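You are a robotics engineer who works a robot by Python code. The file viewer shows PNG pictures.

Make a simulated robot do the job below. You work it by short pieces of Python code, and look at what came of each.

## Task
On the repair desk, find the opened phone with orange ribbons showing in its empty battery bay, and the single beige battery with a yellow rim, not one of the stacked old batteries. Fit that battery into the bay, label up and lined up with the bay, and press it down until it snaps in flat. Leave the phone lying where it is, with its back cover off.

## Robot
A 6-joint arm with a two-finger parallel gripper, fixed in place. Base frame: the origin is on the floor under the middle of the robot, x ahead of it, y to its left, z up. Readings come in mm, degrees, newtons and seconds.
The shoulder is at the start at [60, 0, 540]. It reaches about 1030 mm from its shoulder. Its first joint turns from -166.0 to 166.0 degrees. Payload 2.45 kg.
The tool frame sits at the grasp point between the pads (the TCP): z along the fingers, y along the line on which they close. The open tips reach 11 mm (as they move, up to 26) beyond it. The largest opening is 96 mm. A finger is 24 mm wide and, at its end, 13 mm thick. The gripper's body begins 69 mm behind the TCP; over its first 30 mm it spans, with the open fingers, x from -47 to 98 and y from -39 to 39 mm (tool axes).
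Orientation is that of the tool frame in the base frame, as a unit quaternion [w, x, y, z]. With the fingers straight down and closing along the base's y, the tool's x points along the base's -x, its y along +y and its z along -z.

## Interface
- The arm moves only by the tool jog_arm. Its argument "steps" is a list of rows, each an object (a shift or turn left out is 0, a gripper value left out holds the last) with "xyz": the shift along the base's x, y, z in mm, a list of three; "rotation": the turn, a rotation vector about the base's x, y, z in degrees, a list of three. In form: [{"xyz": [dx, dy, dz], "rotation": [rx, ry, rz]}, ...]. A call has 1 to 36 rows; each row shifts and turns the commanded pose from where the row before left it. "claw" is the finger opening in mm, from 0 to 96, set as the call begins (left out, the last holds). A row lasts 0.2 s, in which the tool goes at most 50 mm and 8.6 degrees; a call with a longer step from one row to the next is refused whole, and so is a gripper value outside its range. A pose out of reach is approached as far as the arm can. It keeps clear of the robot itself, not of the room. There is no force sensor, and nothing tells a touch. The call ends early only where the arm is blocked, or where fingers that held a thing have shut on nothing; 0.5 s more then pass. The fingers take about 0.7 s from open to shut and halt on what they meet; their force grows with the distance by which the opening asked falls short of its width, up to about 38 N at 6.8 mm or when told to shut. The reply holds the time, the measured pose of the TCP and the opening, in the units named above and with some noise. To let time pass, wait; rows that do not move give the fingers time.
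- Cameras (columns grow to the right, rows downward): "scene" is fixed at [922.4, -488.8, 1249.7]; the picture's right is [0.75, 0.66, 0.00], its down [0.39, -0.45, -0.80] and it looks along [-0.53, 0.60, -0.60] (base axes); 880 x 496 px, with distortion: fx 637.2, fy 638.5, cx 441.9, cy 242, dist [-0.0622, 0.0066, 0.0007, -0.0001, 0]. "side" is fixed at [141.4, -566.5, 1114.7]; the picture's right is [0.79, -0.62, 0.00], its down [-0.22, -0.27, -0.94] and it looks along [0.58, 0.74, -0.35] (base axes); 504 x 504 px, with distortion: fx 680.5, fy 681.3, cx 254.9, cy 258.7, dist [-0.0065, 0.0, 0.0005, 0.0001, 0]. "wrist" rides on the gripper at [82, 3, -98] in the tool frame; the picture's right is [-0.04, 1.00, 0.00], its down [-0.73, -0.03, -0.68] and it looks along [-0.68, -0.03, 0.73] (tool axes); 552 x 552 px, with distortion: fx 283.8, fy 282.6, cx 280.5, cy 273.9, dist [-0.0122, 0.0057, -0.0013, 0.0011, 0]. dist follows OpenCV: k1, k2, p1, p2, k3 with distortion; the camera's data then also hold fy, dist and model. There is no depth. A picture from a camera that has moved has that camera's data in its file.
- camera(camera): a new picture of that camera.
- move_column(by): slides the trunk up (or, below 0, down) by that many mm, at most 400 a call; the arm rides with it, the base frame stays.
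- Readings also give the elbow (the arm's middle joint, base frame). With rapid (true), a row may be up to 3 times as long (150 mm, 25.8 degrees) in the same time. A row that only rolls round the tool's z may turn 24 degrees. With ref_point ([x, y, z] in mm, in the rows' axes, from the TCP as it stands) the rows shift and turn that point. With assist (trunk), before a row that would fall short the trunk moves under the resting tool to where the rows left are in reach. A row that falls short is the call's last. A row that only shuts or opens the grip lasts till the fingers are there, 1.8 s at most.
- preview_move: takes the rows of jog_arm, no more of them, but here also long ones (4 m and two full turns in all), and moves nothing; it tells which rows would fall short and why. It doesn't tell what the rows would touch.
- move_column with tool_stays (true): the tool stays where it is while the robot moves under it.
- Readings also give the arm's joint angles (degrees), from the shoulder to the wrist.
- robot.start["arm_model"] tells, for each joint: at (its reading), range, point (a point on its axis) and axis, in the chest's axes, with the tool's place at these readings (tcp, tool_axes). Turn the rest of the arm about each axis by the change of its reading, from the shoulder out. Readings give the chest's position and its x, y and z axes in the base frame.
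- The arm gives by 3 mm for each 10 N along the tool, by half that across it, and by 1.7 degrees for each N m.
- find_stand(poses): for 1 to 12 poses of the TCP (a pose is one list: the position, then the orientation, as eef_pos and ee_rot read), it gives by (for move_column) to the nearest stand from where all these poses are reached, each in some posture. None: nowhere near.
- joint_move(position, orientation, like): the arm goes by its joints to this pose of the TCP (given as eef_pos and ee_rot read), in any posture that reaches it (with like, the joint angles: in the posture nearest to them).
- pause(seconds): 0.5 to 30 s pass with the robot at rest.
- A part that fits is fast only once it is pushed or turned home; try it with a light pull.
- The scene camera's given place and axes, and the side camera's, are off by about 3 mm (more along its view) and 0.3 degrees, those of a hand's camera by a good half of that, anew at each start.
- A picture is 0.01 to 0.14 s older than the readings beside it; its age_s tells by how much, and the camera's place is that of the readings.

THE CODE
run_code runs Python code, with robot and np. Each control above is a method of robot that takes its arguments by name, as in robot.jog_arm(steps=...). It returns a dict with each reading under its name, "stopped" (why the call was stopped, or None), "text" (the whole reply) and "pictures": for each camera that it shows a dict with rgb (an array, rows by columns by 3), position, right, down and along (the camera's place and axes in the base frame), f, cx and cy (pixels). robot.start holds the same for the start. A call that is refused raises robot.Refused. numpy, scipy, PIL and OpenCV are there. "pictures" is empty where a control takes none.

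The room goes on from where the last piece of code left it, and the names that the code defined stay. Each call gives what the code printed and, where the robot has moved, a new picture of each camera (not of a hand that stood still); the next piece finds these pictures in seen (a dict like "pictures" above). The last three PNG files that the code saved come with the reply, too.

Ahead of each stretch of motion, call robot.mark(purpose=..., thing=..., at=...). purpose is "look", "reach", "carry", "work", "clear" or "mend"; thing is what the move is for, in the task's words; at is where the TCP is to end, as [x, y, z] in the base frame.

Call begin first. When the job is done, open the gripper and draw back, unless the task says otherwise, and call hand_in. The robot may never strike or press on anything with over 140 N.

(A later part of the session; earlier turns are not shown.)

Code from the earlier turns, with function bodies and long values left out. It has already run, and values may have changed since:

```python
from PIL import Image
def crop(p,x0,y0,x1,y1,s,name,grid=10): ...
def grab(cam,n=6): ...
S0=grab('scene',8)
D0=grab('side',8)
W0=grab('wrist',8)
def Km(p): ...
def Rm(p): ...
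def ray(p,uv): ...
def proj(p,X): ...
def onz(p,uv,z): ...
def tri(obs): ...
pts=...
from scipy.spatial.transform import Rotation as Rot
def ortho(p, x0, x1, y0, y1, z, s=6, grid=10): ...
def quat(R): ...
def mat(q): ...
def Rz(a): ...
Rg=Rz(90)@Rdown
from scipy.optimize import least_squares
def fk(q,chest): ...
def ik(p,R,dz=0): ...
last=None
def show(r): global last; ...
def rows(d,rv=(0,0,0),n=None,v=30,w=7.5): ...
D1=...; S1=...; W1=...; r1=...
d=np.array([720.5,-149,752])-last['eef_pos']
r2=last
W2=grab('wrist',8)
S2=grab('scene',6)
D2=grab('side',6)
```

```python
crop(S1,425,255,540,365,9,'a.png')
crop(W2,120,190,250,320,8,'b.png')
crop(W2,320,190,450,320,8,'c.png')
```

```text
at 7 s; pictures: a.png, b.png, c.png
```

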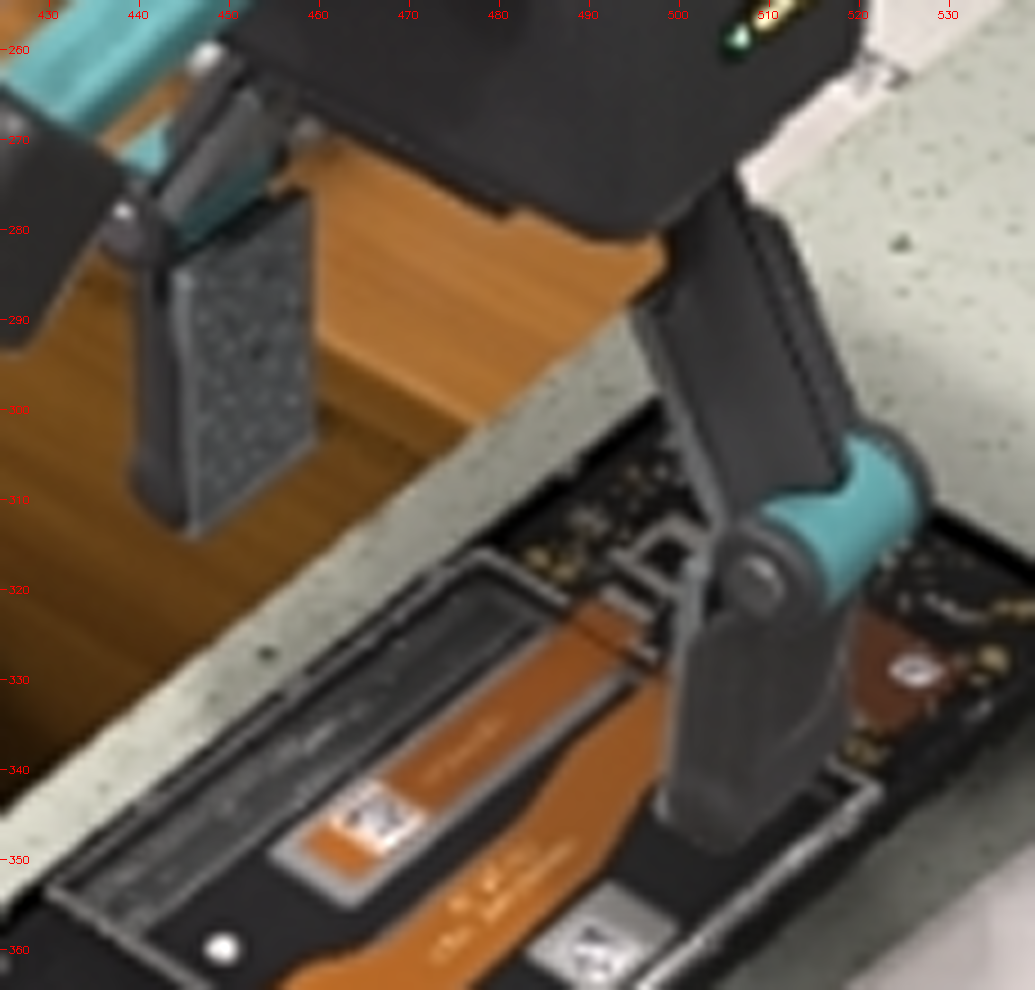

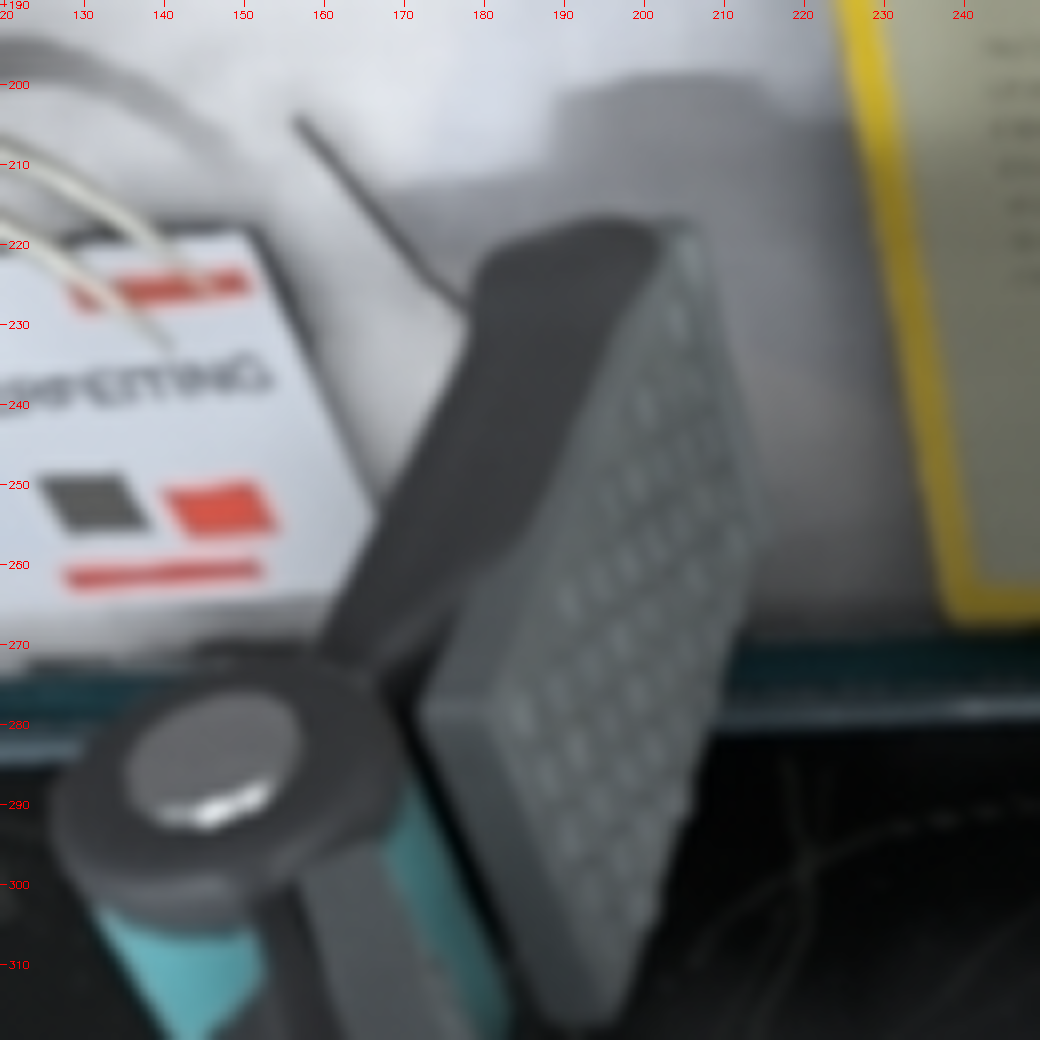

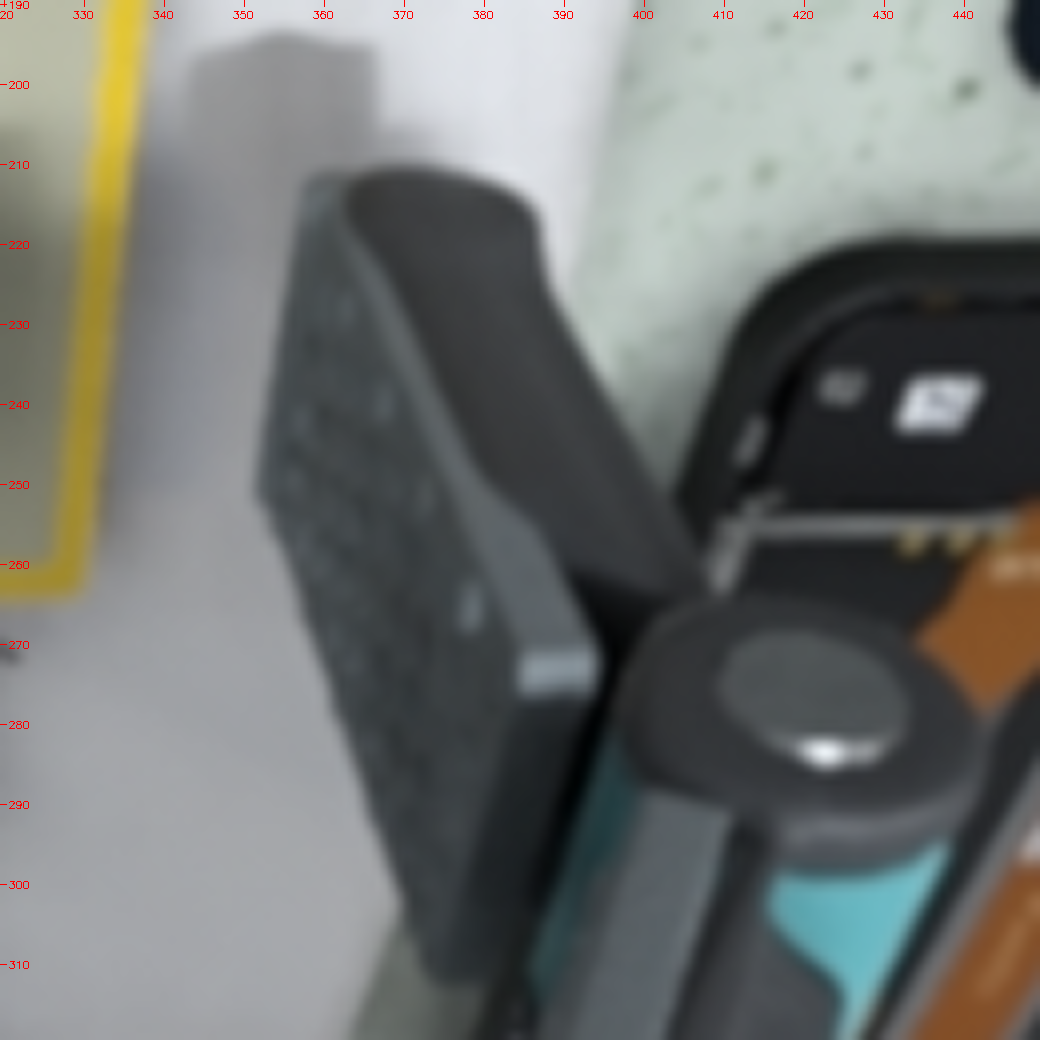

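```python
def c_(x0,y0,s): return lambda X,Y:(x0+X/s-.5,y0+Y/s-.5)
obs=[] # (cam, shot, name, uv, sigma)
for k,o in pts.items():
    if k.startswith('bay'): continue
    for p,uv in o:
        obs.append(('S' if p is S0 else 'D' if p is D0 else 'W',0,k,uv,0.5 if k in 'ABCD' or k.startswith(('sim','wire')) else .3))
def add(cam,shot,c,dd,s=.3):
    for k,v in dd.items(): obs.append((cam,shot,k,c(*v),s))
add('W',1,c_(205,60,7),{'dot':(741,568),'qrsmall':(266,258),'screw1':(1011,217),'screw2':(147,228),'gold':(620,205),'speck2':(55,574)})
add('W',1,c_(205,180,7),{'cop':(355,659),'chip':(676,623),'speck':(1059,217),'qrrib':(721,89),'g1':(823,681),'g2':(666,781),'speck3':(98,160)})
add('W',2,c_(390,205,7),{'dot':(585,404),'qrsmall':(331,248),'screw1':(927,224),'screw2':(247,234),'gold':(625,218),'speck':(684,687),'qrrib':(457,619),'g1':(362,998),'g2':(192,1062)})
add('S',0,c_(410,290,8),{'screw2':(433,796),'qrrib':(456,447),'speck2':(615,771),'speck3':(797,626),'g1':(687,147),'g2':(833,144)})
add('D',0,c_(220,335,7),{'screw2':(974,463),'qrrib':(531,421)},.4)
add('W',1,c_(0,55,8),{'q1':(323,135),'q2':(553,123),'q3':(670,392),'q4':(456,404),'iA':(862,566),'iB':(47,600)},.4)
add('W',1,c_(0,55,8),{'A':(932,622),'B':(42,663),'wire3':(967,773)},.5)
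add('W',2,c_(170,90,5),{'q1':(619,708),'q2':(734,703),'q3':(728,795),'q4':(620,799),'iA':(785,850),'iB':(361,869),'iC':(264,288),'iD':(837,262)},.4)
add('W',2,c_(170,90,5),{'A':(803,873),'B':(341,893),'C':(228,241),'D':(872,212),'wire3':(761,912),'sim1':(695,110),'simx1':(507,110),'simx2':(393,135)},.5)
add('W',2,c_(120,190,8),{'wire2':(296,119),'red':(221,510),'blk':(94,504)},.4)
add('D',0,c_(375,345,9),{'red':(711,55),'blk':(765,38),'q1':(369,288),'q2':(304,326),'q3':(223,282),'q4':(289,246),'iA':(132,269),'iB':(385,141),'iC':(830,367),'iD':(577,508),'simx1':(826,503),'simx2':(864,468)},.5)
add('S',0,c_(455,395,8),{'q1':(507,309),'q2':(418,250),'q3':(478,185),'q4':(567,241),'iA':(484,121),'iB':(822,327),'iC':(497,716),'iD':(146,465),'simx1':(262,695),'simx2':(338,741)},.4)
# tool points at opening 72: P = +x finger (tool -y), M = -x finger; n = near camera, f = far; t tip, u upper
for s in (1,2):
    add('W',s,c_(120,190,8),{'tPn':(699,216),'tPf':(768,524),'tPu':(493,712),'tPh':(214,758)},.8)
    add('W',s,c_(320,190,8),{'tMn':(305,172),'tMf':(254,492),'tMu':(520,675),'tMh':(814,696)},.8)
add('D',1,c_(255,285,9),{'tPn':(762,576),'tPf':(628,505),'tPu':(787,260),'tPh':(852,211),'tMh':(259,428)},.4)
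add('D',2,c_(370,300,8),{'tPn':(698,472),'tPf':(559,406),'tPu':(733,198),'tPh':(790,153),'tMh':(340,346)},.4)
add('S',1,c_(425,255,9),{'tMn':(197,541),'tMf':(320,440),'tMu':(186,275),'tPh':(757,583),'tLED':(739,39)},.4)
add('S',2,c_(450,340,7),{'tMn':(224,555),'tMf':(323,460),'tPh':(755,689),'tLED':(764,239)},.4)
RWm=np.mean([Rm(W)@mat(r['ee_rot']) for r,W in ((robot.start,W0),(r1,W1),(r2,W2))],0); u,s,vt=np.linalg.svd(RWm); RWm=u@vt
mW=np.array([81.5,2.7,-98.])
def toolpose(W):
    R=Rm(W).T@RWm; return W['position']-R@mW,R
shots={0:toolpose(W0),1:toolpose(W1),2:toolpose(W2)}
def rv(v): return Rot.from_rotvec(np.radians(v)).as_matrix()
def mk(p,pos,R):
    q=dict(p); q['position']=pos; q['right'],q['down'],q['along']=R; return q
def BA(extra=None):
    names=sorted({o[2] for o in obs}); sk=sorted(shots)
    n0=18+6*len(sk)
    def cams(x):
        tp={s:(shots[s][0]+x[18+6*i:21+6*i],rv(x[21+6*i:24+6*i])@shots[s][1]) for i,s in enumerate(sk)}
        C={'S':mk(S0,S0['position']+x[0:3],rv(x[3:6])@Rm(S0)),'D':mk(D0,D0['position']+x[6:9],rv(x[9:12])@Rm(D0)),'T':mk(W0,mW+x[12:15],rv(x[15:18])@RWm)}
        for s in sk: C[s]=mk(W0,tp[s][0]+tp[s][1]@(mW+x[12:15]),rv(x[15:18])@RWm@tp[s][1].T)
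        return C,tp
    C,tp=cams(np.zeros(n0)); X0=[]
    for k in names:
        oo=[]
        for c,s,n,uv,sg in obs:
            if n!=k: continue
            p=C[s] if c=='W' else C[c]
            if k[0]=='t': p=mk(p,tp[s][1].T@(p['position']-tp[s][0]),Rm(p)@tp[s][1])
            oo.append((p,uv))
        X0.append(tri(oo)[0])
    idx={k:i for i,k in enumerate(names)}
    groups={}
    for j,o in enumerate(obs): groups.setdefault(o[1] if o[0]=='W' else o[0],[]).append(j)
    UV=np.array([o[3] for o in obs]); SG=np.array([o[4] for o in obs])
    pr=np.r_[[3]*3,[.3]*3,[3]*3,[.3]*3,[1.7]*3,[.18]*3,np.concatenate([[.4,.4,1.5 if s==0 else .4]+[.08]*3 for s in sk])]
    def f(x):
        C,tp=cams(x); X=x[n0:].reshape(-1,3)
        Xw=np.array([tp[o[1]][0]+tp[o[1]][1]@X[idx[o[2]]] if o[2][0]=='t' else X[idx[o[2]]] for o in obs])
        e=np.zeros((len(obs),2))
        for g,j in groups.items(): e[j]=proj(C[g],Xw[j])-UV[j]
        P={k:X[i] for k,i in idx.items()}
        ex=[(P['tPn'][1]+P['tMn'][1])/.3,(P['tPf'][1]+P['tMf'][1])/.3,(P['tPh'][1]+P['tMh'][1])/.2,(P['tPn'][0]+P['tPf'][0])/.4,(P['tMn'][0]+P['tMf'][0])/.4,(P['tPh'][2]-P['tMh'][2])/.1,(P['tPh'][0]-P['tMh'][0])/.1]
        if extra: ex+=extra(P)
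        return np.r_[(e/SG[:,None]).ravel(),x[:n0]/pr,ex]
    r=least_squares(f,np.r_[np.zeros(n0),np.ravel(X0)],loss='soft_l1',f_scale=2)
    C,tp=cams(r.x); P={k:r.x[n0:].reshape(-1,3)[i] for k,i in idx.items()}
    e=r.fun[:2*len(obs)].reshape(-1,2)*SG[:,None]
    print('rms',np.sqrt((e**2).mean())); print(r.x[:n0].reshape(-1,6))
    for o,a in zip(obs,e):
        if np.abs(a).max()>.9: print('  out',o[:3],a)
    return C,tp,P
C,tp,P=BA()
for k,v in P.items(): print(k,v)
for s in tp: print(s,tp[s][0],np.degrees(Rot.from_matrix(tp[s][1]@Rg.T).as_rotvec()))
```

```text
rms 0.2505490363678287
[[ 0.67 -1.49  3.08 -0.1   0.13 -0.2 ]
 [ 1.26  1.23 -1.9   0.02  0.17 -0.23]
 [ 1.33 -0.41  0.32  0.08  0.03  0.02]
 [ 0.21  0.02 -0.64  0.01 -0.02  0.05]
 [-0.76 -0.21 -0.15  0.04 -0.    0.03]
 [ 0.34  0.19  0.18 -0.03  0.   -0.1 ]]
  out ('W', 2, 'iA') [-0.91  0.25]
  out ('D', 0, 'iC') [1.44 0.11]
  out ('D', 2, 'tMh') [0.54 0.91]
A [ 689.98 -109.53  710.31]
B [ 749.38 -109.04  710.4 ]
C [ 749.35 -188.68  708.71]
D [ 689.88 -188.91  708.84]
blk [ 816.89 -121.33  706.47]
chip [592.75  -4.32 703.37]
cop [628.83  -0.49 703.48]
dot [588.79 -98.28 700.45]
g1 [575.69   6.   702.48]
g2 [593.38  22.18 702.15]
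gold [ 598.46 -124.17  704.78]
iA [ 692.96 -113.15  710.22]
iB [ 746.21 -112.77  710.47]
iC [ 746.71 -184.23  708.92]
iD [ 692.83 -184.86  709.95]
q1 [ 713.44 -136.12  710.37]
q2 [ 699.97 -136.31  710.52]
q3 [ 700.   -123.06  710.85]
q4 [ 713.39 -122.85  710.71]
qrrib [589.5  -67.11 700.56]
qrsmall [ 623.49 -121.92  704.81]
red [ 807.18 -119.92  706.1 ]
screw1 [ 571.27 -122.5   705.14]
screw2 [ 631.62 -124.04  704.94]
sim1 [ 706.03 -197.53  706.7 ]
sim2 [ 708.4  -214.44  706.31]
simx1 [ 722.86 -198.05  705.96]
simx2 [ 733.35 -196.42  705.59]
speck [556.09 -50.88 697.73]
speck2 [644.28 -98.98 697.53]
speck3 [647.73 -60.74 697.91]
tLED [  3.8  -35.46 -92.82]
tMf [-12.19  36.25  21.27]
tMh [ 12.53  49.03 -25.38]
tMn [12.17 36.01 20.72]
tMu [ 15.11  35.52 -26.07]
tPf [-12.16 -36.28  21.31]
tPh [ 12.54 -49.   -25.36]
tPn [ 12.05 -35.96  21.33]
tPu [ 11.92 -37.27 -21.97]
wire1 [ 775.43 -130.08  705.96]
wire2 [ 789.67 -154.08  705.65]
wire3 [694.19 -98.64 705.91]
0 [482.48 102.84 920.53] [ -0.02  -0.13 -90.09]
1 [606.07 -69.23 769.82] [0.31 0.33 0.24]
2 [ 719.81 -147.71  751.11] [0.14 0.31 0.11]
at 7 s; pictures: none, as the robot has not moved
```

```python
crop(W0,75,210,205,340,8,'a.png')
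crop(W0,370,200,500,330,8,'b.png')
crop(D2,380,360,480,415,12,'c.png')
def ontx(uv,x):
    p=C['T']; d=ray(p,uv); return p['position']+d*(x-p['position'][0])/d[0]
print(ontx(c_(120,190,8)(214,758),12.54),ontx(c_(320,190,8)(814,696),12.54))
```

```text
[ 12.54 -48.98 -25.27] [ 12.54  49.09 -25.3 ]
at 7 s; pictures: a.png, b.png, c.png
```

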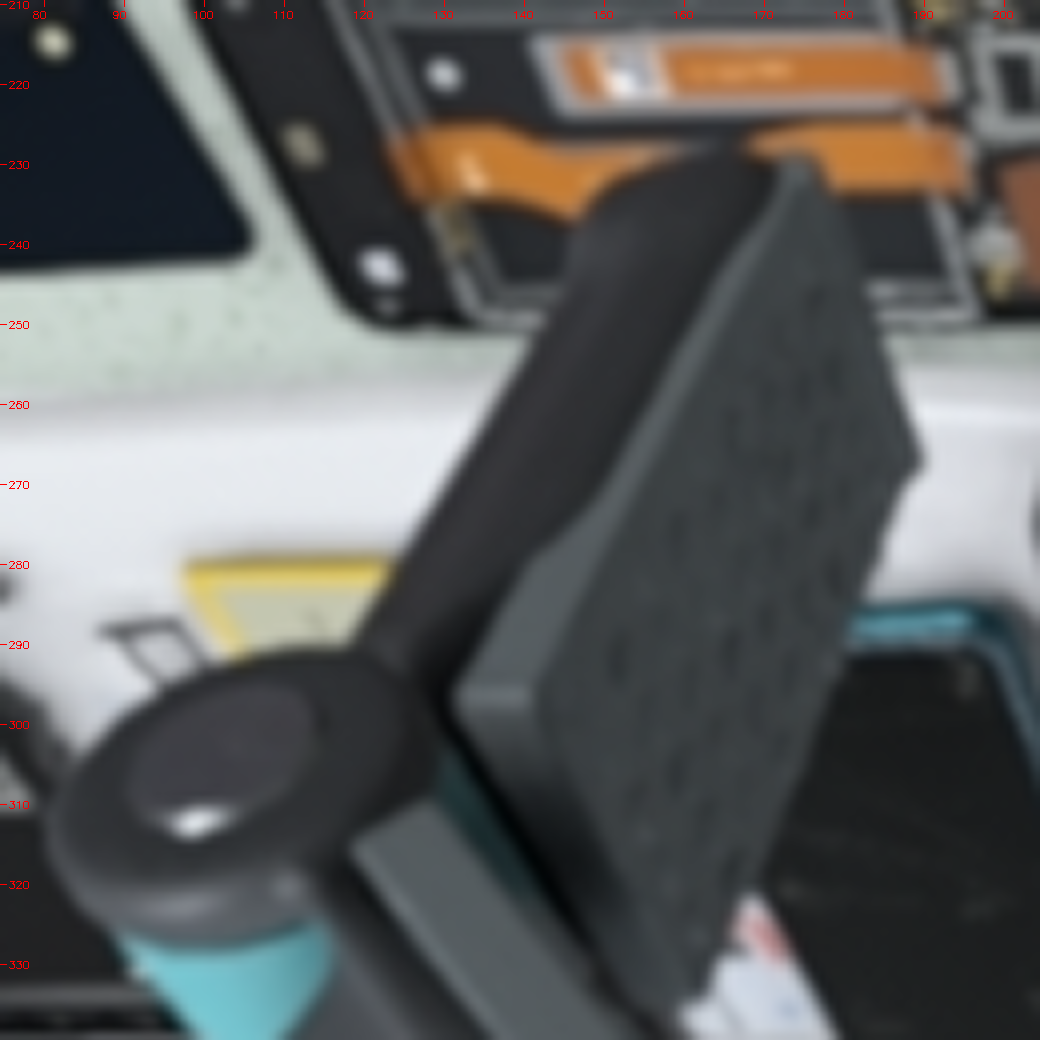

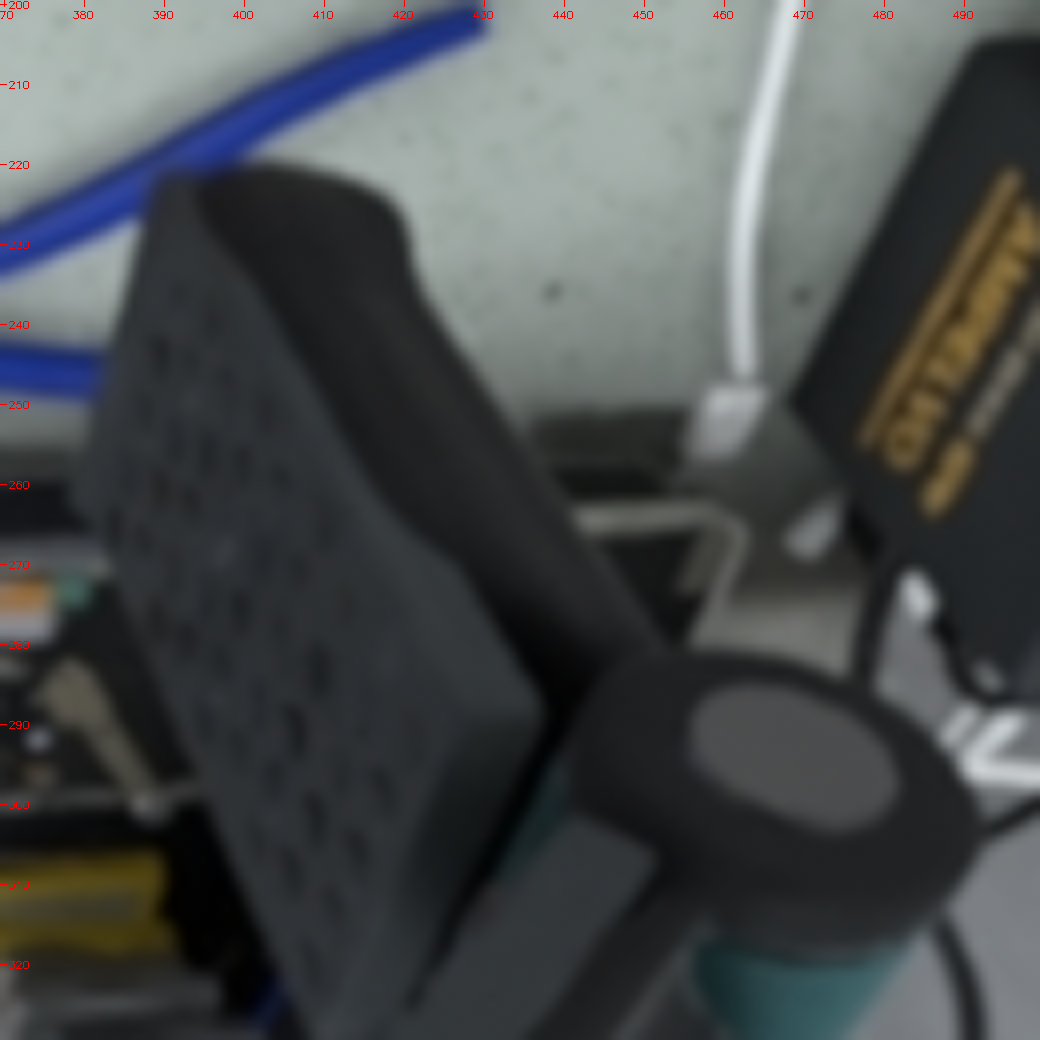

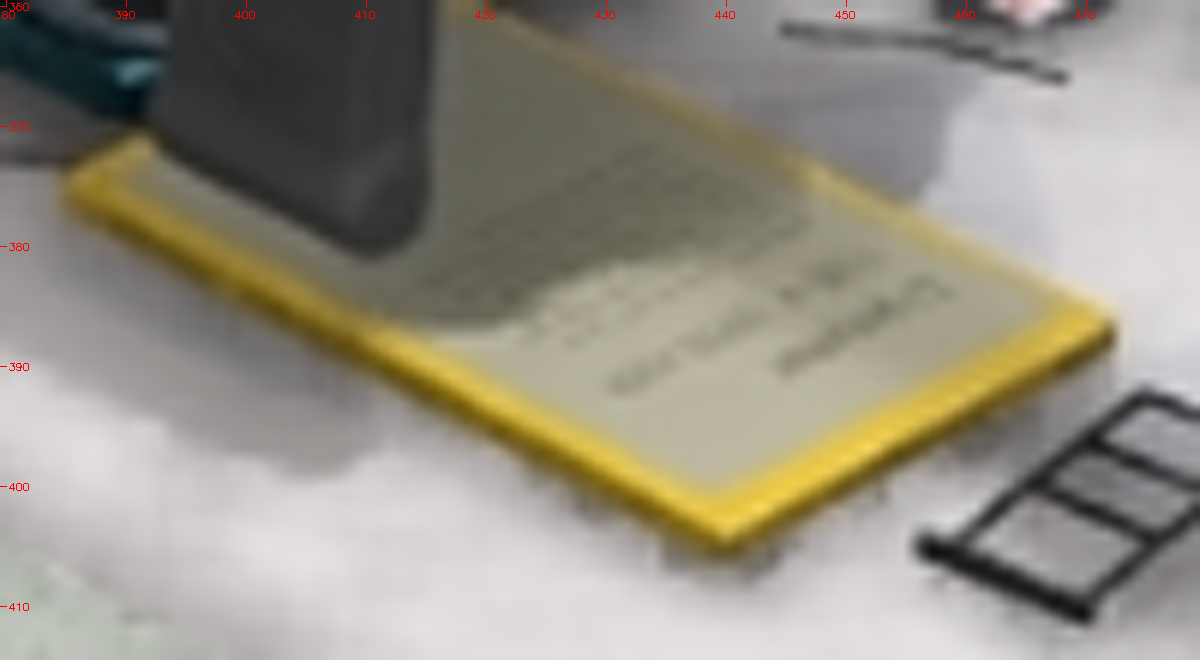

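```python
a=ontx(c_(75,210,8)(220,757),12.54); b=ontx(c_(370,200,8)(794,757),12.54); print(a,b)
print(ontx(c_(75,210,8)(815,155),12.1),ontx(c_(75,210,8)(925,462),-12.1),ontx(c_(370,200,8)(155,172),12.1))
dz=-25.3-(a[2]+b[2])/2
from scipy.optimize import brentq
for y0 in (13,16,20,24):
    g=lambda L,w:np.sqrt(L*L-(w/2+13-y0)**2)
    L=brentq(lambda L:g(L,72)-g(L,96)-dz,61.01-y0,200)
    print(y0,L,[(w,round(21.2+g(L,w)-g(L,72),2)) for w in (96,72,67,65,59,57,30,15,0)])
```

```text
[ 12.54 -61.1  -34.42] [ 12.54  61.27 -34.29]
[ 12.1  -47.91  11.01] [-12.1  -48.01  11.86] [12.1  48.14 11.56]
13 70.12963658516897 [(96, np.float64(12.14)), (72, np.float64(21.2)), (67, np.float64(22.63)), (65, np.float64(23.16)), (59, np.float64(24.64)), (57, np.float64(25.09)), (30, np.float64(29.52)), (15, np.float64(30.74)), (0, np.float64(31.15))]
16 65.1801098831408 [(96, np.float64(12.14)), (72, np.float64(21.2)), (67, np.float64(22.59)), (65, np.float64(23.11)), (59, np.float64(24.54)), (57, np.float64(24.98)), (30, np.float64(29.06)), (15, np.float64(30.02)), (0, np.float64(30.1))]
20 58.588881860765376 [(96, np.float64(12.14)), (72, np.float64(21.2)), (67, np.float64(22.54)), (65, np.float64(23.04)), (59, np.float64(24.39)), (57, np.float64(24.79)), (30, np.float64(28.33)), (15, np.float64(28.88)), (0, np.float64(28.46))]
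24 52.010200021998365 [(96, np.float64(12.14)), (72, np.float64(21.2)), (67, np.float64(22.48)), (65, np.float64(22.95)), (59, np.float64(24.2)), (57, np.float64(24.57)), (30, np.float64(27.45)), (15, np.float64(27.48)), (0, np.float64(26.43))]
at 7 s; pictures: none, as the robot has not moved
```

```python
robot.mark(purpose='reach',thing='beige battery with a yellow rim',at=[720,-149.5,731])
show(robot.jog_arm(steps=rows([-0.15,-1.2,-20.0],(-0.15,-0.25,0),n=4),claw=67))
def snap(i,n=6):
    W=grab('wrist',n); S=grab('scene',n); D=grab('side',n); shots[i]=toolpose(W)
    print('cam-tool',shots[i][0],np.degrees(Rot.from_matrix(shots[i][1]@Rg.T).as_rotvec()),'fk',fk(last['joint angles'],np.array(last['chest position']))[0])
    return W,S,D
W3,S3,D3=snap(3)
crop(W3,125,110,445,325,4,'a.png')
crop(D3,375,325,490,420,9,'b.png')
crop(S3,455,385,585,496,8,'c.png')
```

```text
None 7.8 [721.0, -149.6, 730.7] [0.003, 0.709, -0.706, 0.0] 67.0 [12.7, 39.4, 0.0, 48.1, -0.2, 92.5, -102.9] [0.8, -0.8, 600.3]
 rot err from Rg [-0.24  0.24  0.24]
cam-tool [ 721.04 -149.94  732.72] [-0.2  -0.04  0.03] fk [ 720.87 -150.38  731.59]
at 8 s; pictures: scene, wrist, side, a.png, b.png, c.png
```

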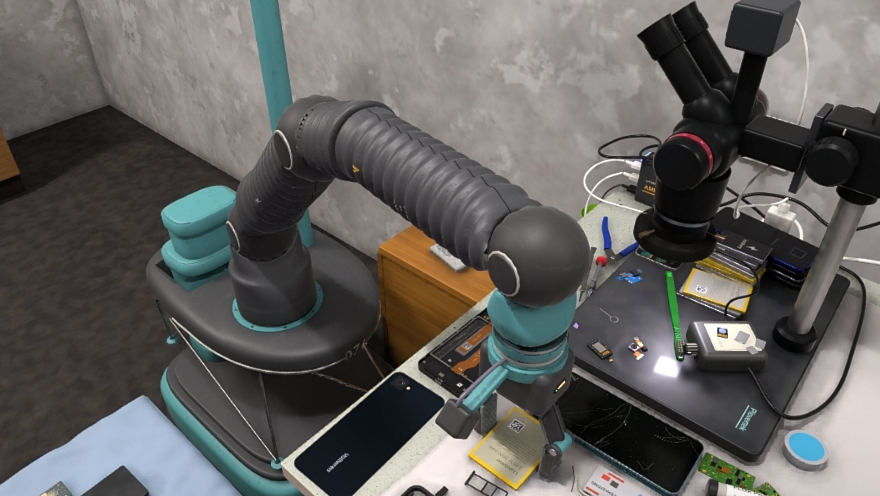

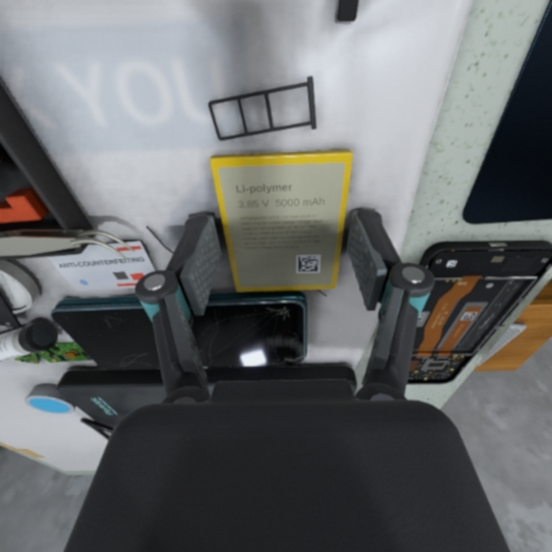

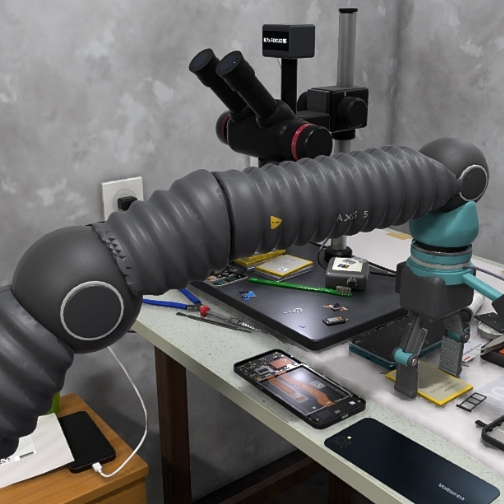

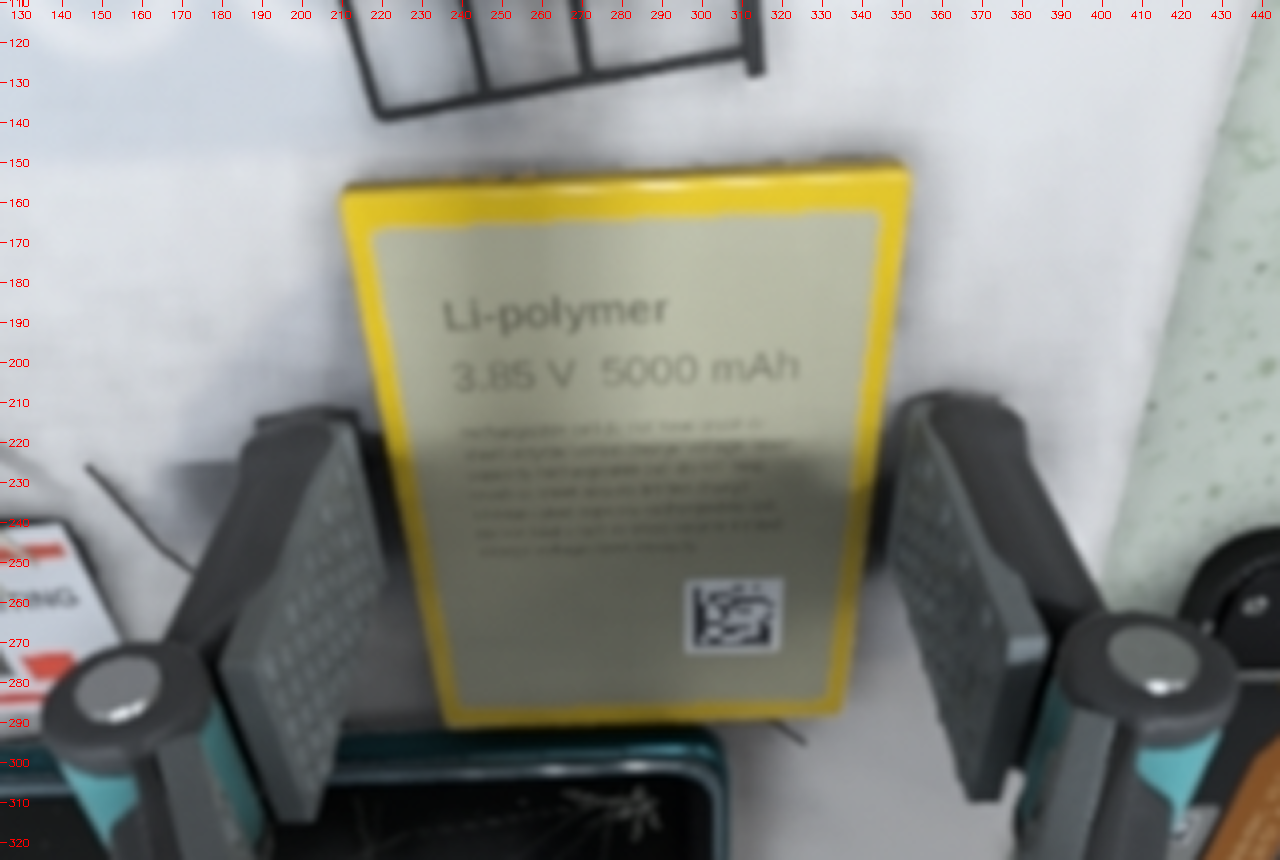

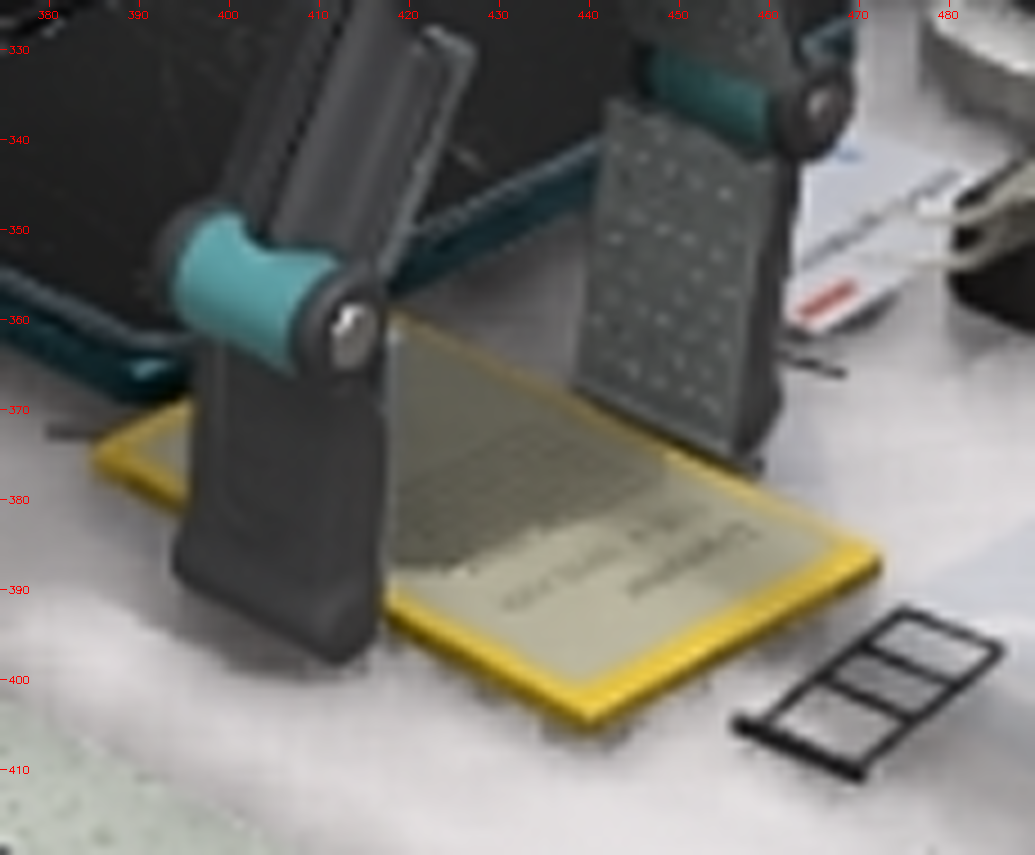

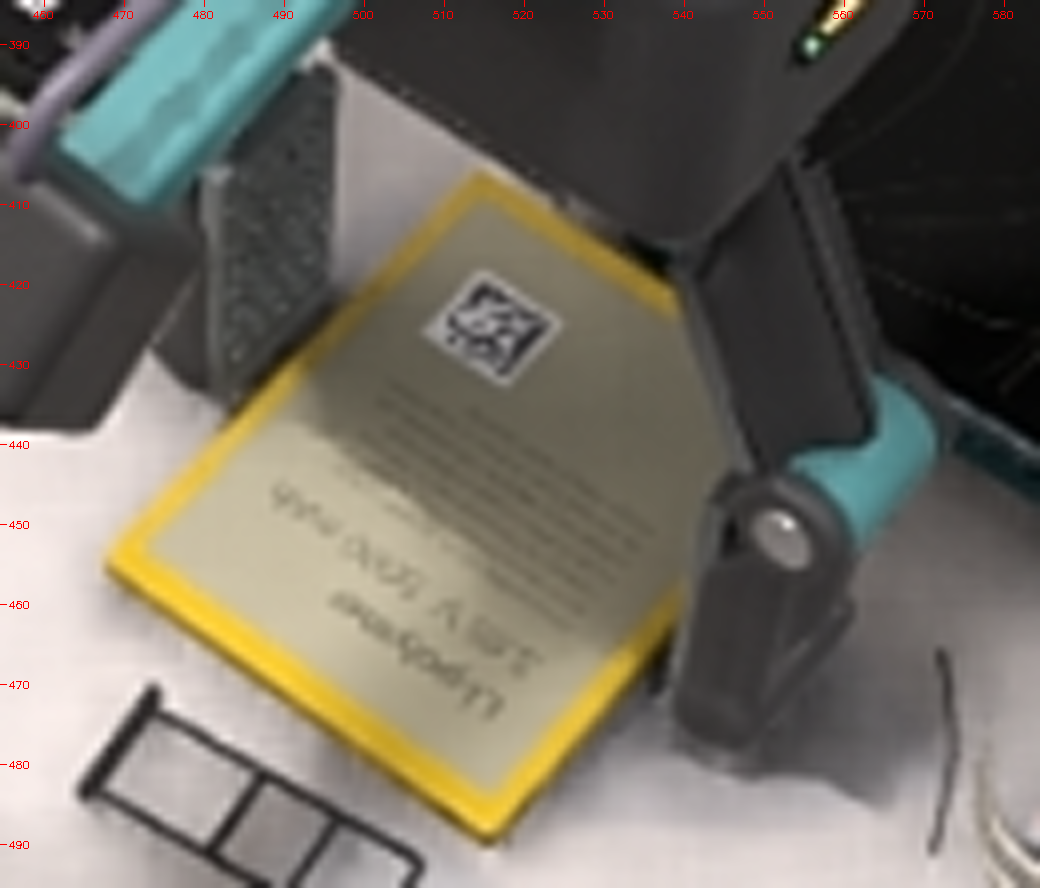

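```python
cw=c_(125,110,4)
add('W',3,cw,{'q1':(683,581),'q2':(783,577),'q3':(780,650),'q4':(685,654),'iA':(826,697),'iB':(460,711),'iC':(369,229),'iD':(881,209),'A':(841,714),'B':(444,729),'C':(339,187),'D':(912,163),'wire3':(805,743),'sim1':(756,75),'simx1':(587,76),'simx2':(485,96),'wire2':(87,465),'red':(50,666),'screw2':(1255,604)},.5)
add('W',3,cw,{'t3Ph':(117,689),'t3Mh':(1154,660)},.6)
add('D',3,c_(375,325,9),{'t3Ph':(821,106),'t3Mh':(351,333),'t3Pn':(729,462)},.4)
add('W',3,cw,{'t3Pn':(353,417)},.8)
add('S',3,c_(455,385,8),{'t3Ph':(781,539),'tLED':(812,46)},.4)
C,tp,P=BA()
for k in ['A','B','C','D','iA','iB','iC','iD','q1','q3','wire2','wire3','simx1','tPh','tPn','tMn','t3Ph','t3Mh','t3Pn']: print(k,P[k])
for s in tp: print(s,tp[s][0],np.degrees(Rot.from_matrix(tp[s][1]@Rg.T).as_rotvec()))
```

```text
rms 0.251620110956656
[[ 0.83 -1.54  4.22 -0.02  0.13 -0.2 ]
 [ 0.65  0.9  -1.67  0.02  0.13 -0.17]
 [ 1.33 -0.36  0.53  0.05  0.04  0.06]
 [ 0.3   0.05 -0.25  0.01 -0.04  0.06]
 [-0.49 -0.41  0.12  0.03 -0.03  0.02]
 [ 0.74 -0.13  0.67 -0.04 -0.04 -0.13]
 [-0.51  0.54 -1.08 -0.    0.06  0.03]]
  out ('D', 0, 'iC') [1.56 0.09]
  out ('D', 0, 'simx1') [-0.94 -0.45]
A [ 690.41 -109.74  710.3 ]
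B [ 749.95 -109.19  710.49]
C [ 749.78 -189.11  708.8 ]
D [ 690.26 -189.32  708.91]
iA [ 693.22 -113.47  710.39]
iB [ 746.84 -112.92  710.48]
iC [ 747.24 -184.67  709.1 ]
iD [ 693.19 -185.21  710.05]
q1 [ 713.9  -136.36  710.41]
q3 [ 700.4  -123.32  710.81]
wire2 [ 790.21 -154.42  705.77]
wire3 [694.58 -98.88 705.94]
simx1 [ 723.3  -198.3   706.05]
tPh [ 12.47 -49.05 -25.04]
tPn [ 12.04 -35.98  21.64]
tMn [12.18 36.02 21.07]
t3Ph [ 12.37 -46.7  -23.63]
t3Mh [ 12.44  46.75 -23.63]
t3Pn [ 12.88 -33.07  22.53]
0 [482.56 102.88 920.92] [ -0.01  -0.14 -90.08]
1 [606.34 -69.44 770.09] [0.3  0.3  0.23]
2 [ 720.21 -148.03  751.6 ] [0.13 0.26 0.08]
3 [ 720.53 -149.4   731.64] [-0.2   0.02  0.06]
at 8 s; pictures: none, as the robot has not moved
```

```python
robot.mark(purpose='reach',thing='beige battery with a yellow rim',at=[720.3,-149.5,730.5])
show(robot.jog_arm(steps=[{'xyz':[-0.4,0,-0.8]},{},{},{}],claw=55))
W4,S4,D4=snap(4)
crop(W4,125,110,445,325,4,'a.png')
crop(D4,375,325,490,420,9,'b.png')
```

```text
None 9.4 [719.6, -149.0, 731.5] [0.002, 0.709, -0.706, 0.001] 59.8 [12.8, 39.3, 0.0, 48.4, -0.2, 92.3, -102.9] [0.7, -0.8, 600.3]
 rot err from Rg [-0.24  0.08  0.24]
cam-tool [ 720.73 -150.02  731.43] [-0.19 -0.03  0.08] fk [ 720.19 -151.47  730.77]
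at 9 s; pictures: scene, wrist, side, a.png, b.png
```

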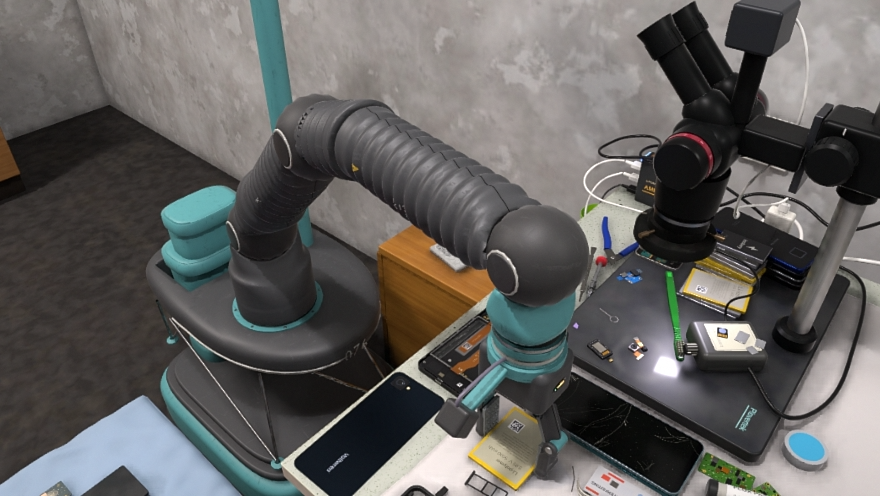

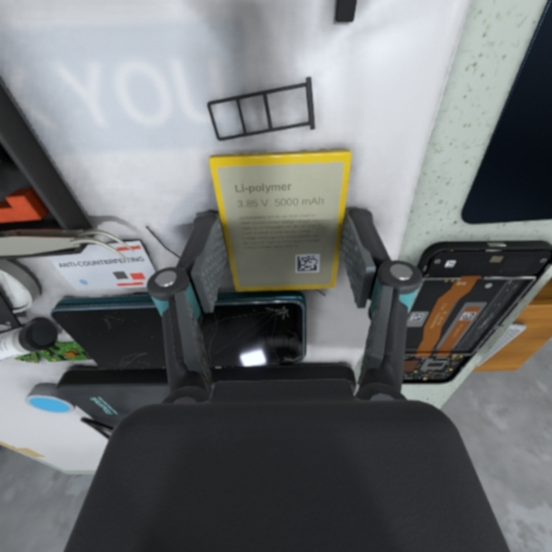

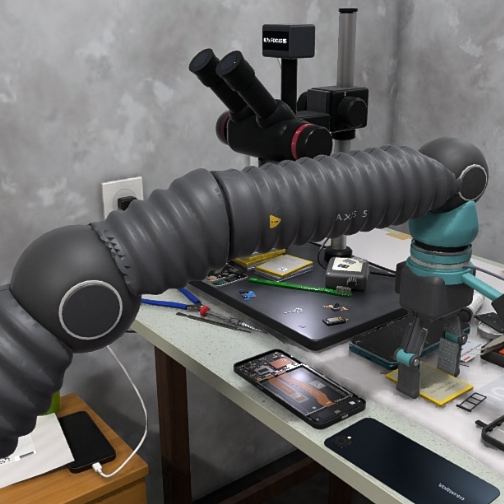

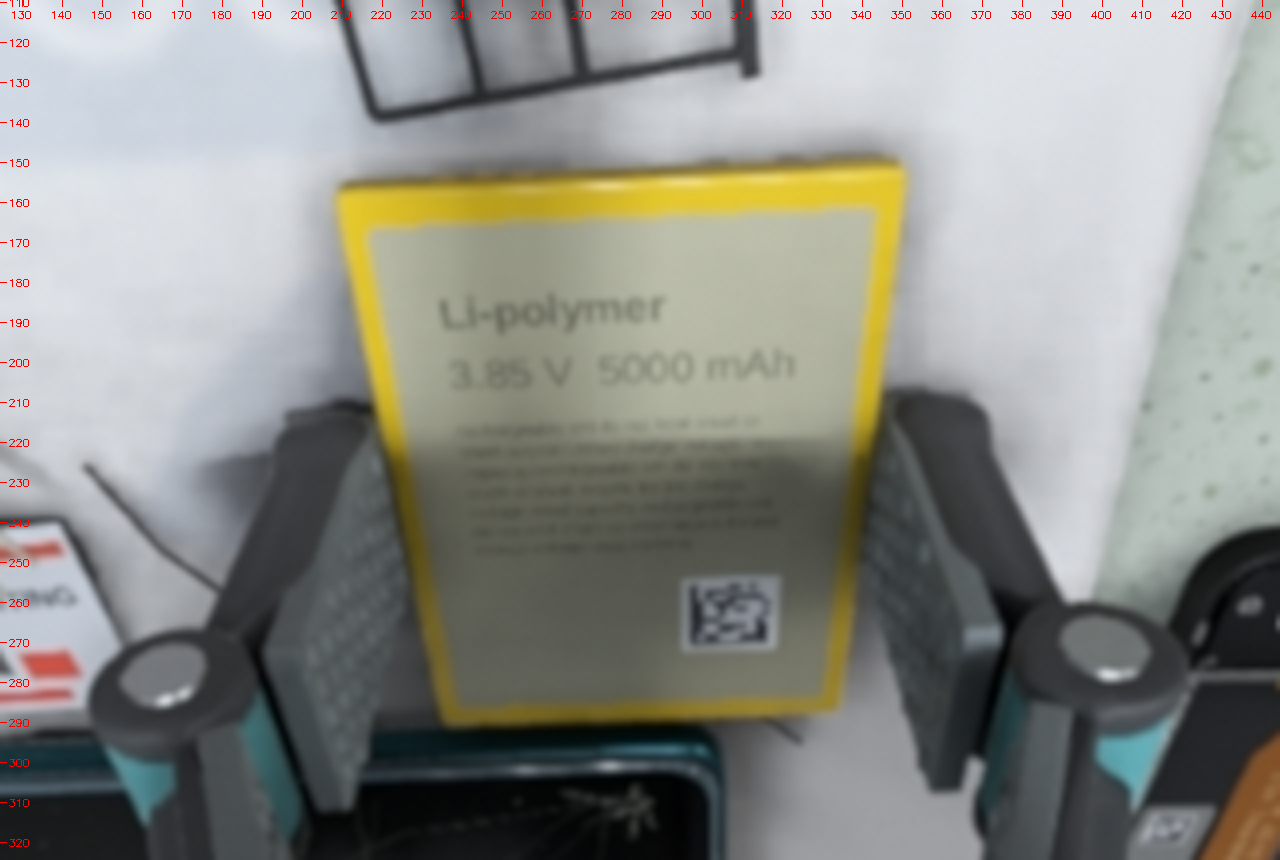

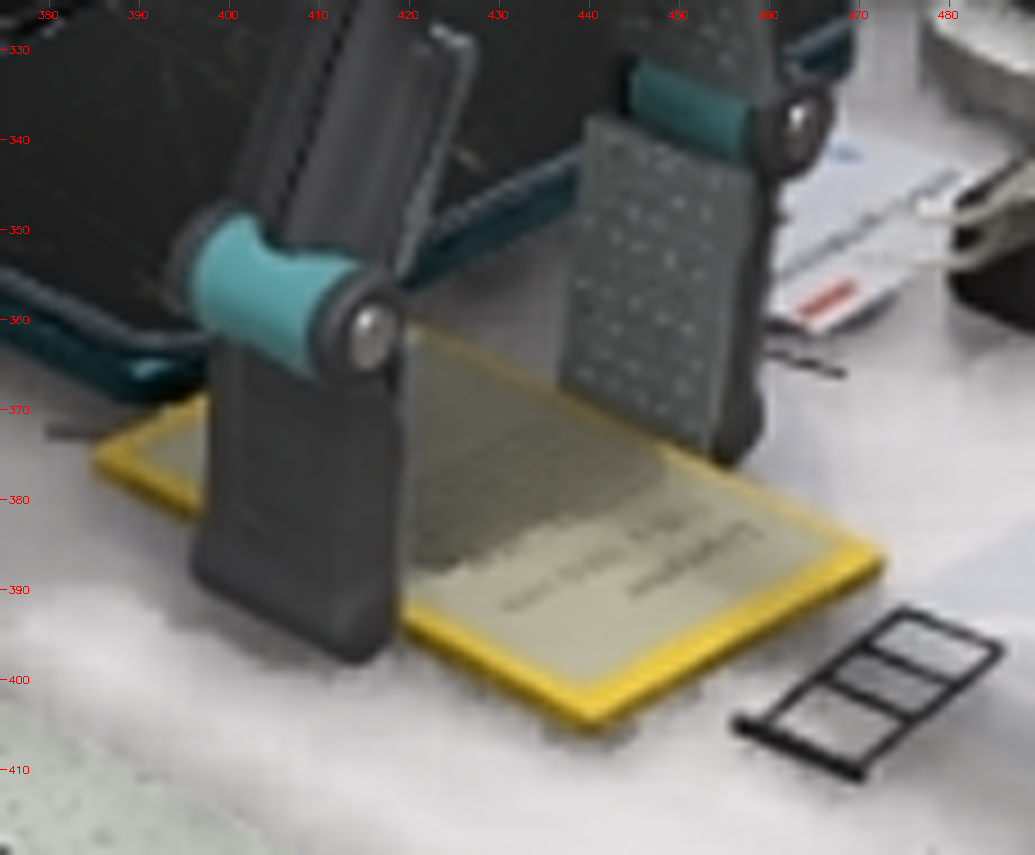

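```python
def wi(c,p):
    q=dict(c); q['rgb']=p['rgb']; return q
ca=c_(205,60,7); cb=c_(205,180,7)
for z in (705,705.5):
    Q=np.array([onz(C[1],u,z) for u in (ca(119,450),ca(1037,440),cb(246,512),cb(902,505))]); print(Q,Q.mean(0))
    print(np.degrees(np.arctan2(*(Q[0]-Q[1])[[1,0]])),np.degrees(np.arctan2(*(Q[2]-Q[3])[[1,0]])),np.degrees(np.arctan2(*(Q[2]-Q[0])[[1,0]])),np.degrees(np.arctan2(*(Q[3]-Q[1])[[1,0]])))
print(P['screw1'],P['screw2'],P['dot'],P['speck'])
Image.fromarray(np.hstack([ortho(p,560,650,-135,-5,705.2,6) for p in (wi(C[1],W1),wi(C['S'],S0),wi(C['D'],D0))])).save('a.png')
```

```text
[[ 636.36 -110.23  705.  ]
 [ 567.85 -108.38  705.  ]
 [ 638.29  -23.7   705.  ]
 [ 569.91  -21.95  705.  ]] [603.1  -66.07 705.  ]
-1.5448736905168385 -1.4590403270735055 88.72334022570357 88.63125243112141
[[ 636.27 -110.36  705.5 ]
 [ 567.96 -108.52  705.5 ]
 [ 638.19  -24.09  705.5 ]
 [ 570.02  -22.36  705.5 ]] [603.11 -66.33 705.5 ]
-1.5448736905168403 -1.459040327073501 88.72334022570367 88.63125243112142
[ 571.58 -122.77  705.02] [ 631.98 -124.31  704.87] [589.11 -98.53 700.33] [556.39 -51.09 697.53]
at 9 s; pictures: a.png
```

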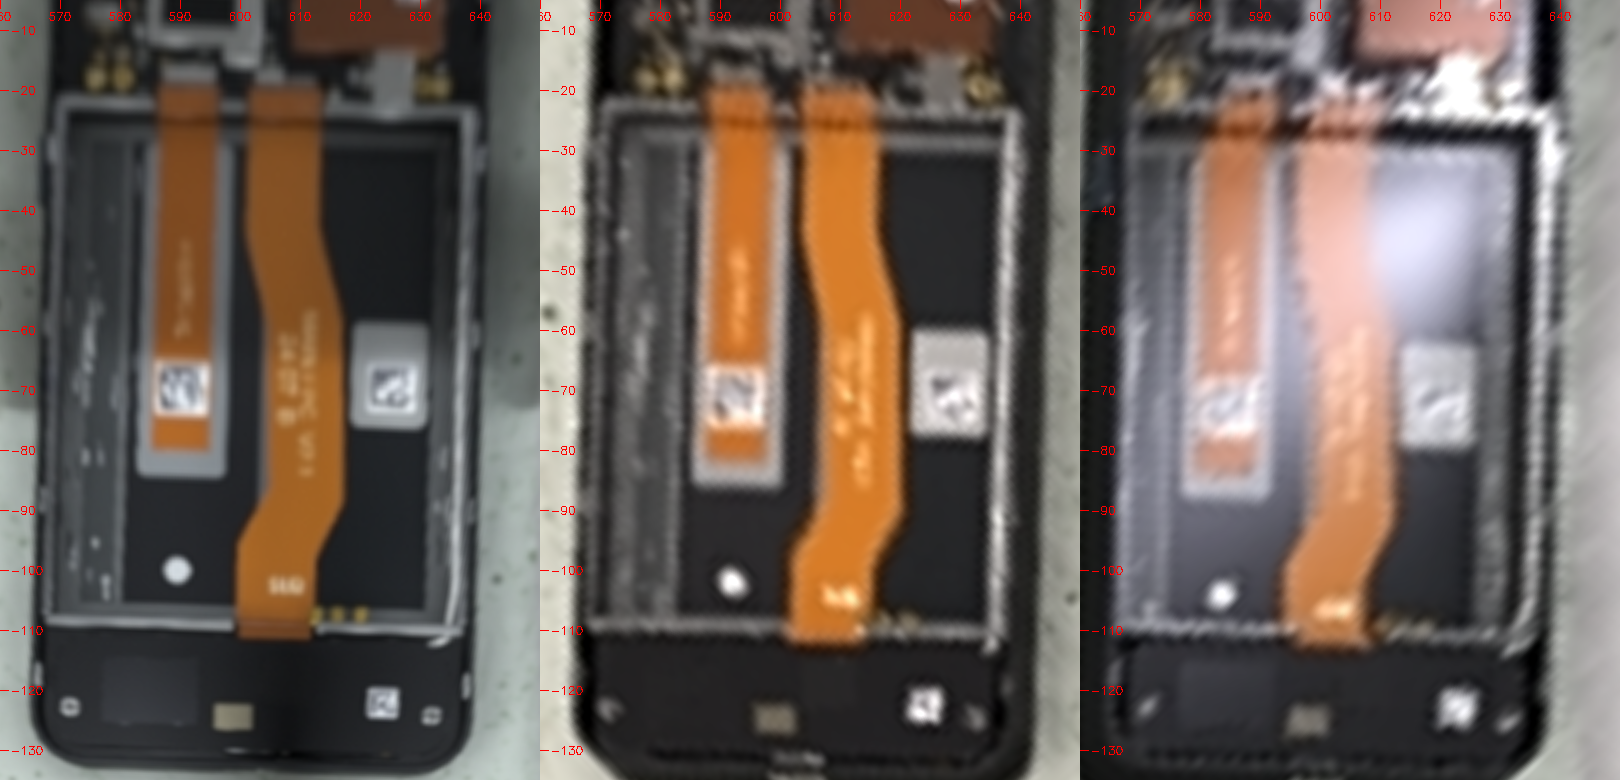

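```python
robot.mark(purpose='carry',thing='beige battery with a yellow rim',at=[602.7,-66,731])
dx,dy=602.7-720.2,-66+149.4
fr=[0,0,.05,.14,.2,.22,.2,.13,.06,0]; dz=[5,11,9,4,0,0,-3,-6,-6,-5]
st=[{'xyz':[dx*a,dy*a,z],'rotation':[0.15*a,0,-1.5*a]} for a,z in zip(fr,dz)]
show(robot.jog_arm(steps=st))
W5,S5,D5=snap(5)
crop(W5,150,80,420,345,4,'a.png')
crop(D5,220,325,380,440,7,'b.png')
crop(S5,410,290,555,405,8,'c.png')
```

```text
None 11.8 [602.7, -67.4, 739.4] [-0.001, -0.698, 0.716, 0.001] 59.8 [6.9, 17.3, 0.0, 82.3, 0.0, 80.6, -95.6] [0.8, -0.8, 600.3]
 rot err from Rg [ 0.    0.16 -1.46]
cam-tool [603.73 -66.04 740.96] [-0.02  0.12 -1.5 ] fk [603.24 -66.47 739.51]
at 12 s; pictures: scene, wrist, side, a.png, b.png, c.png
```

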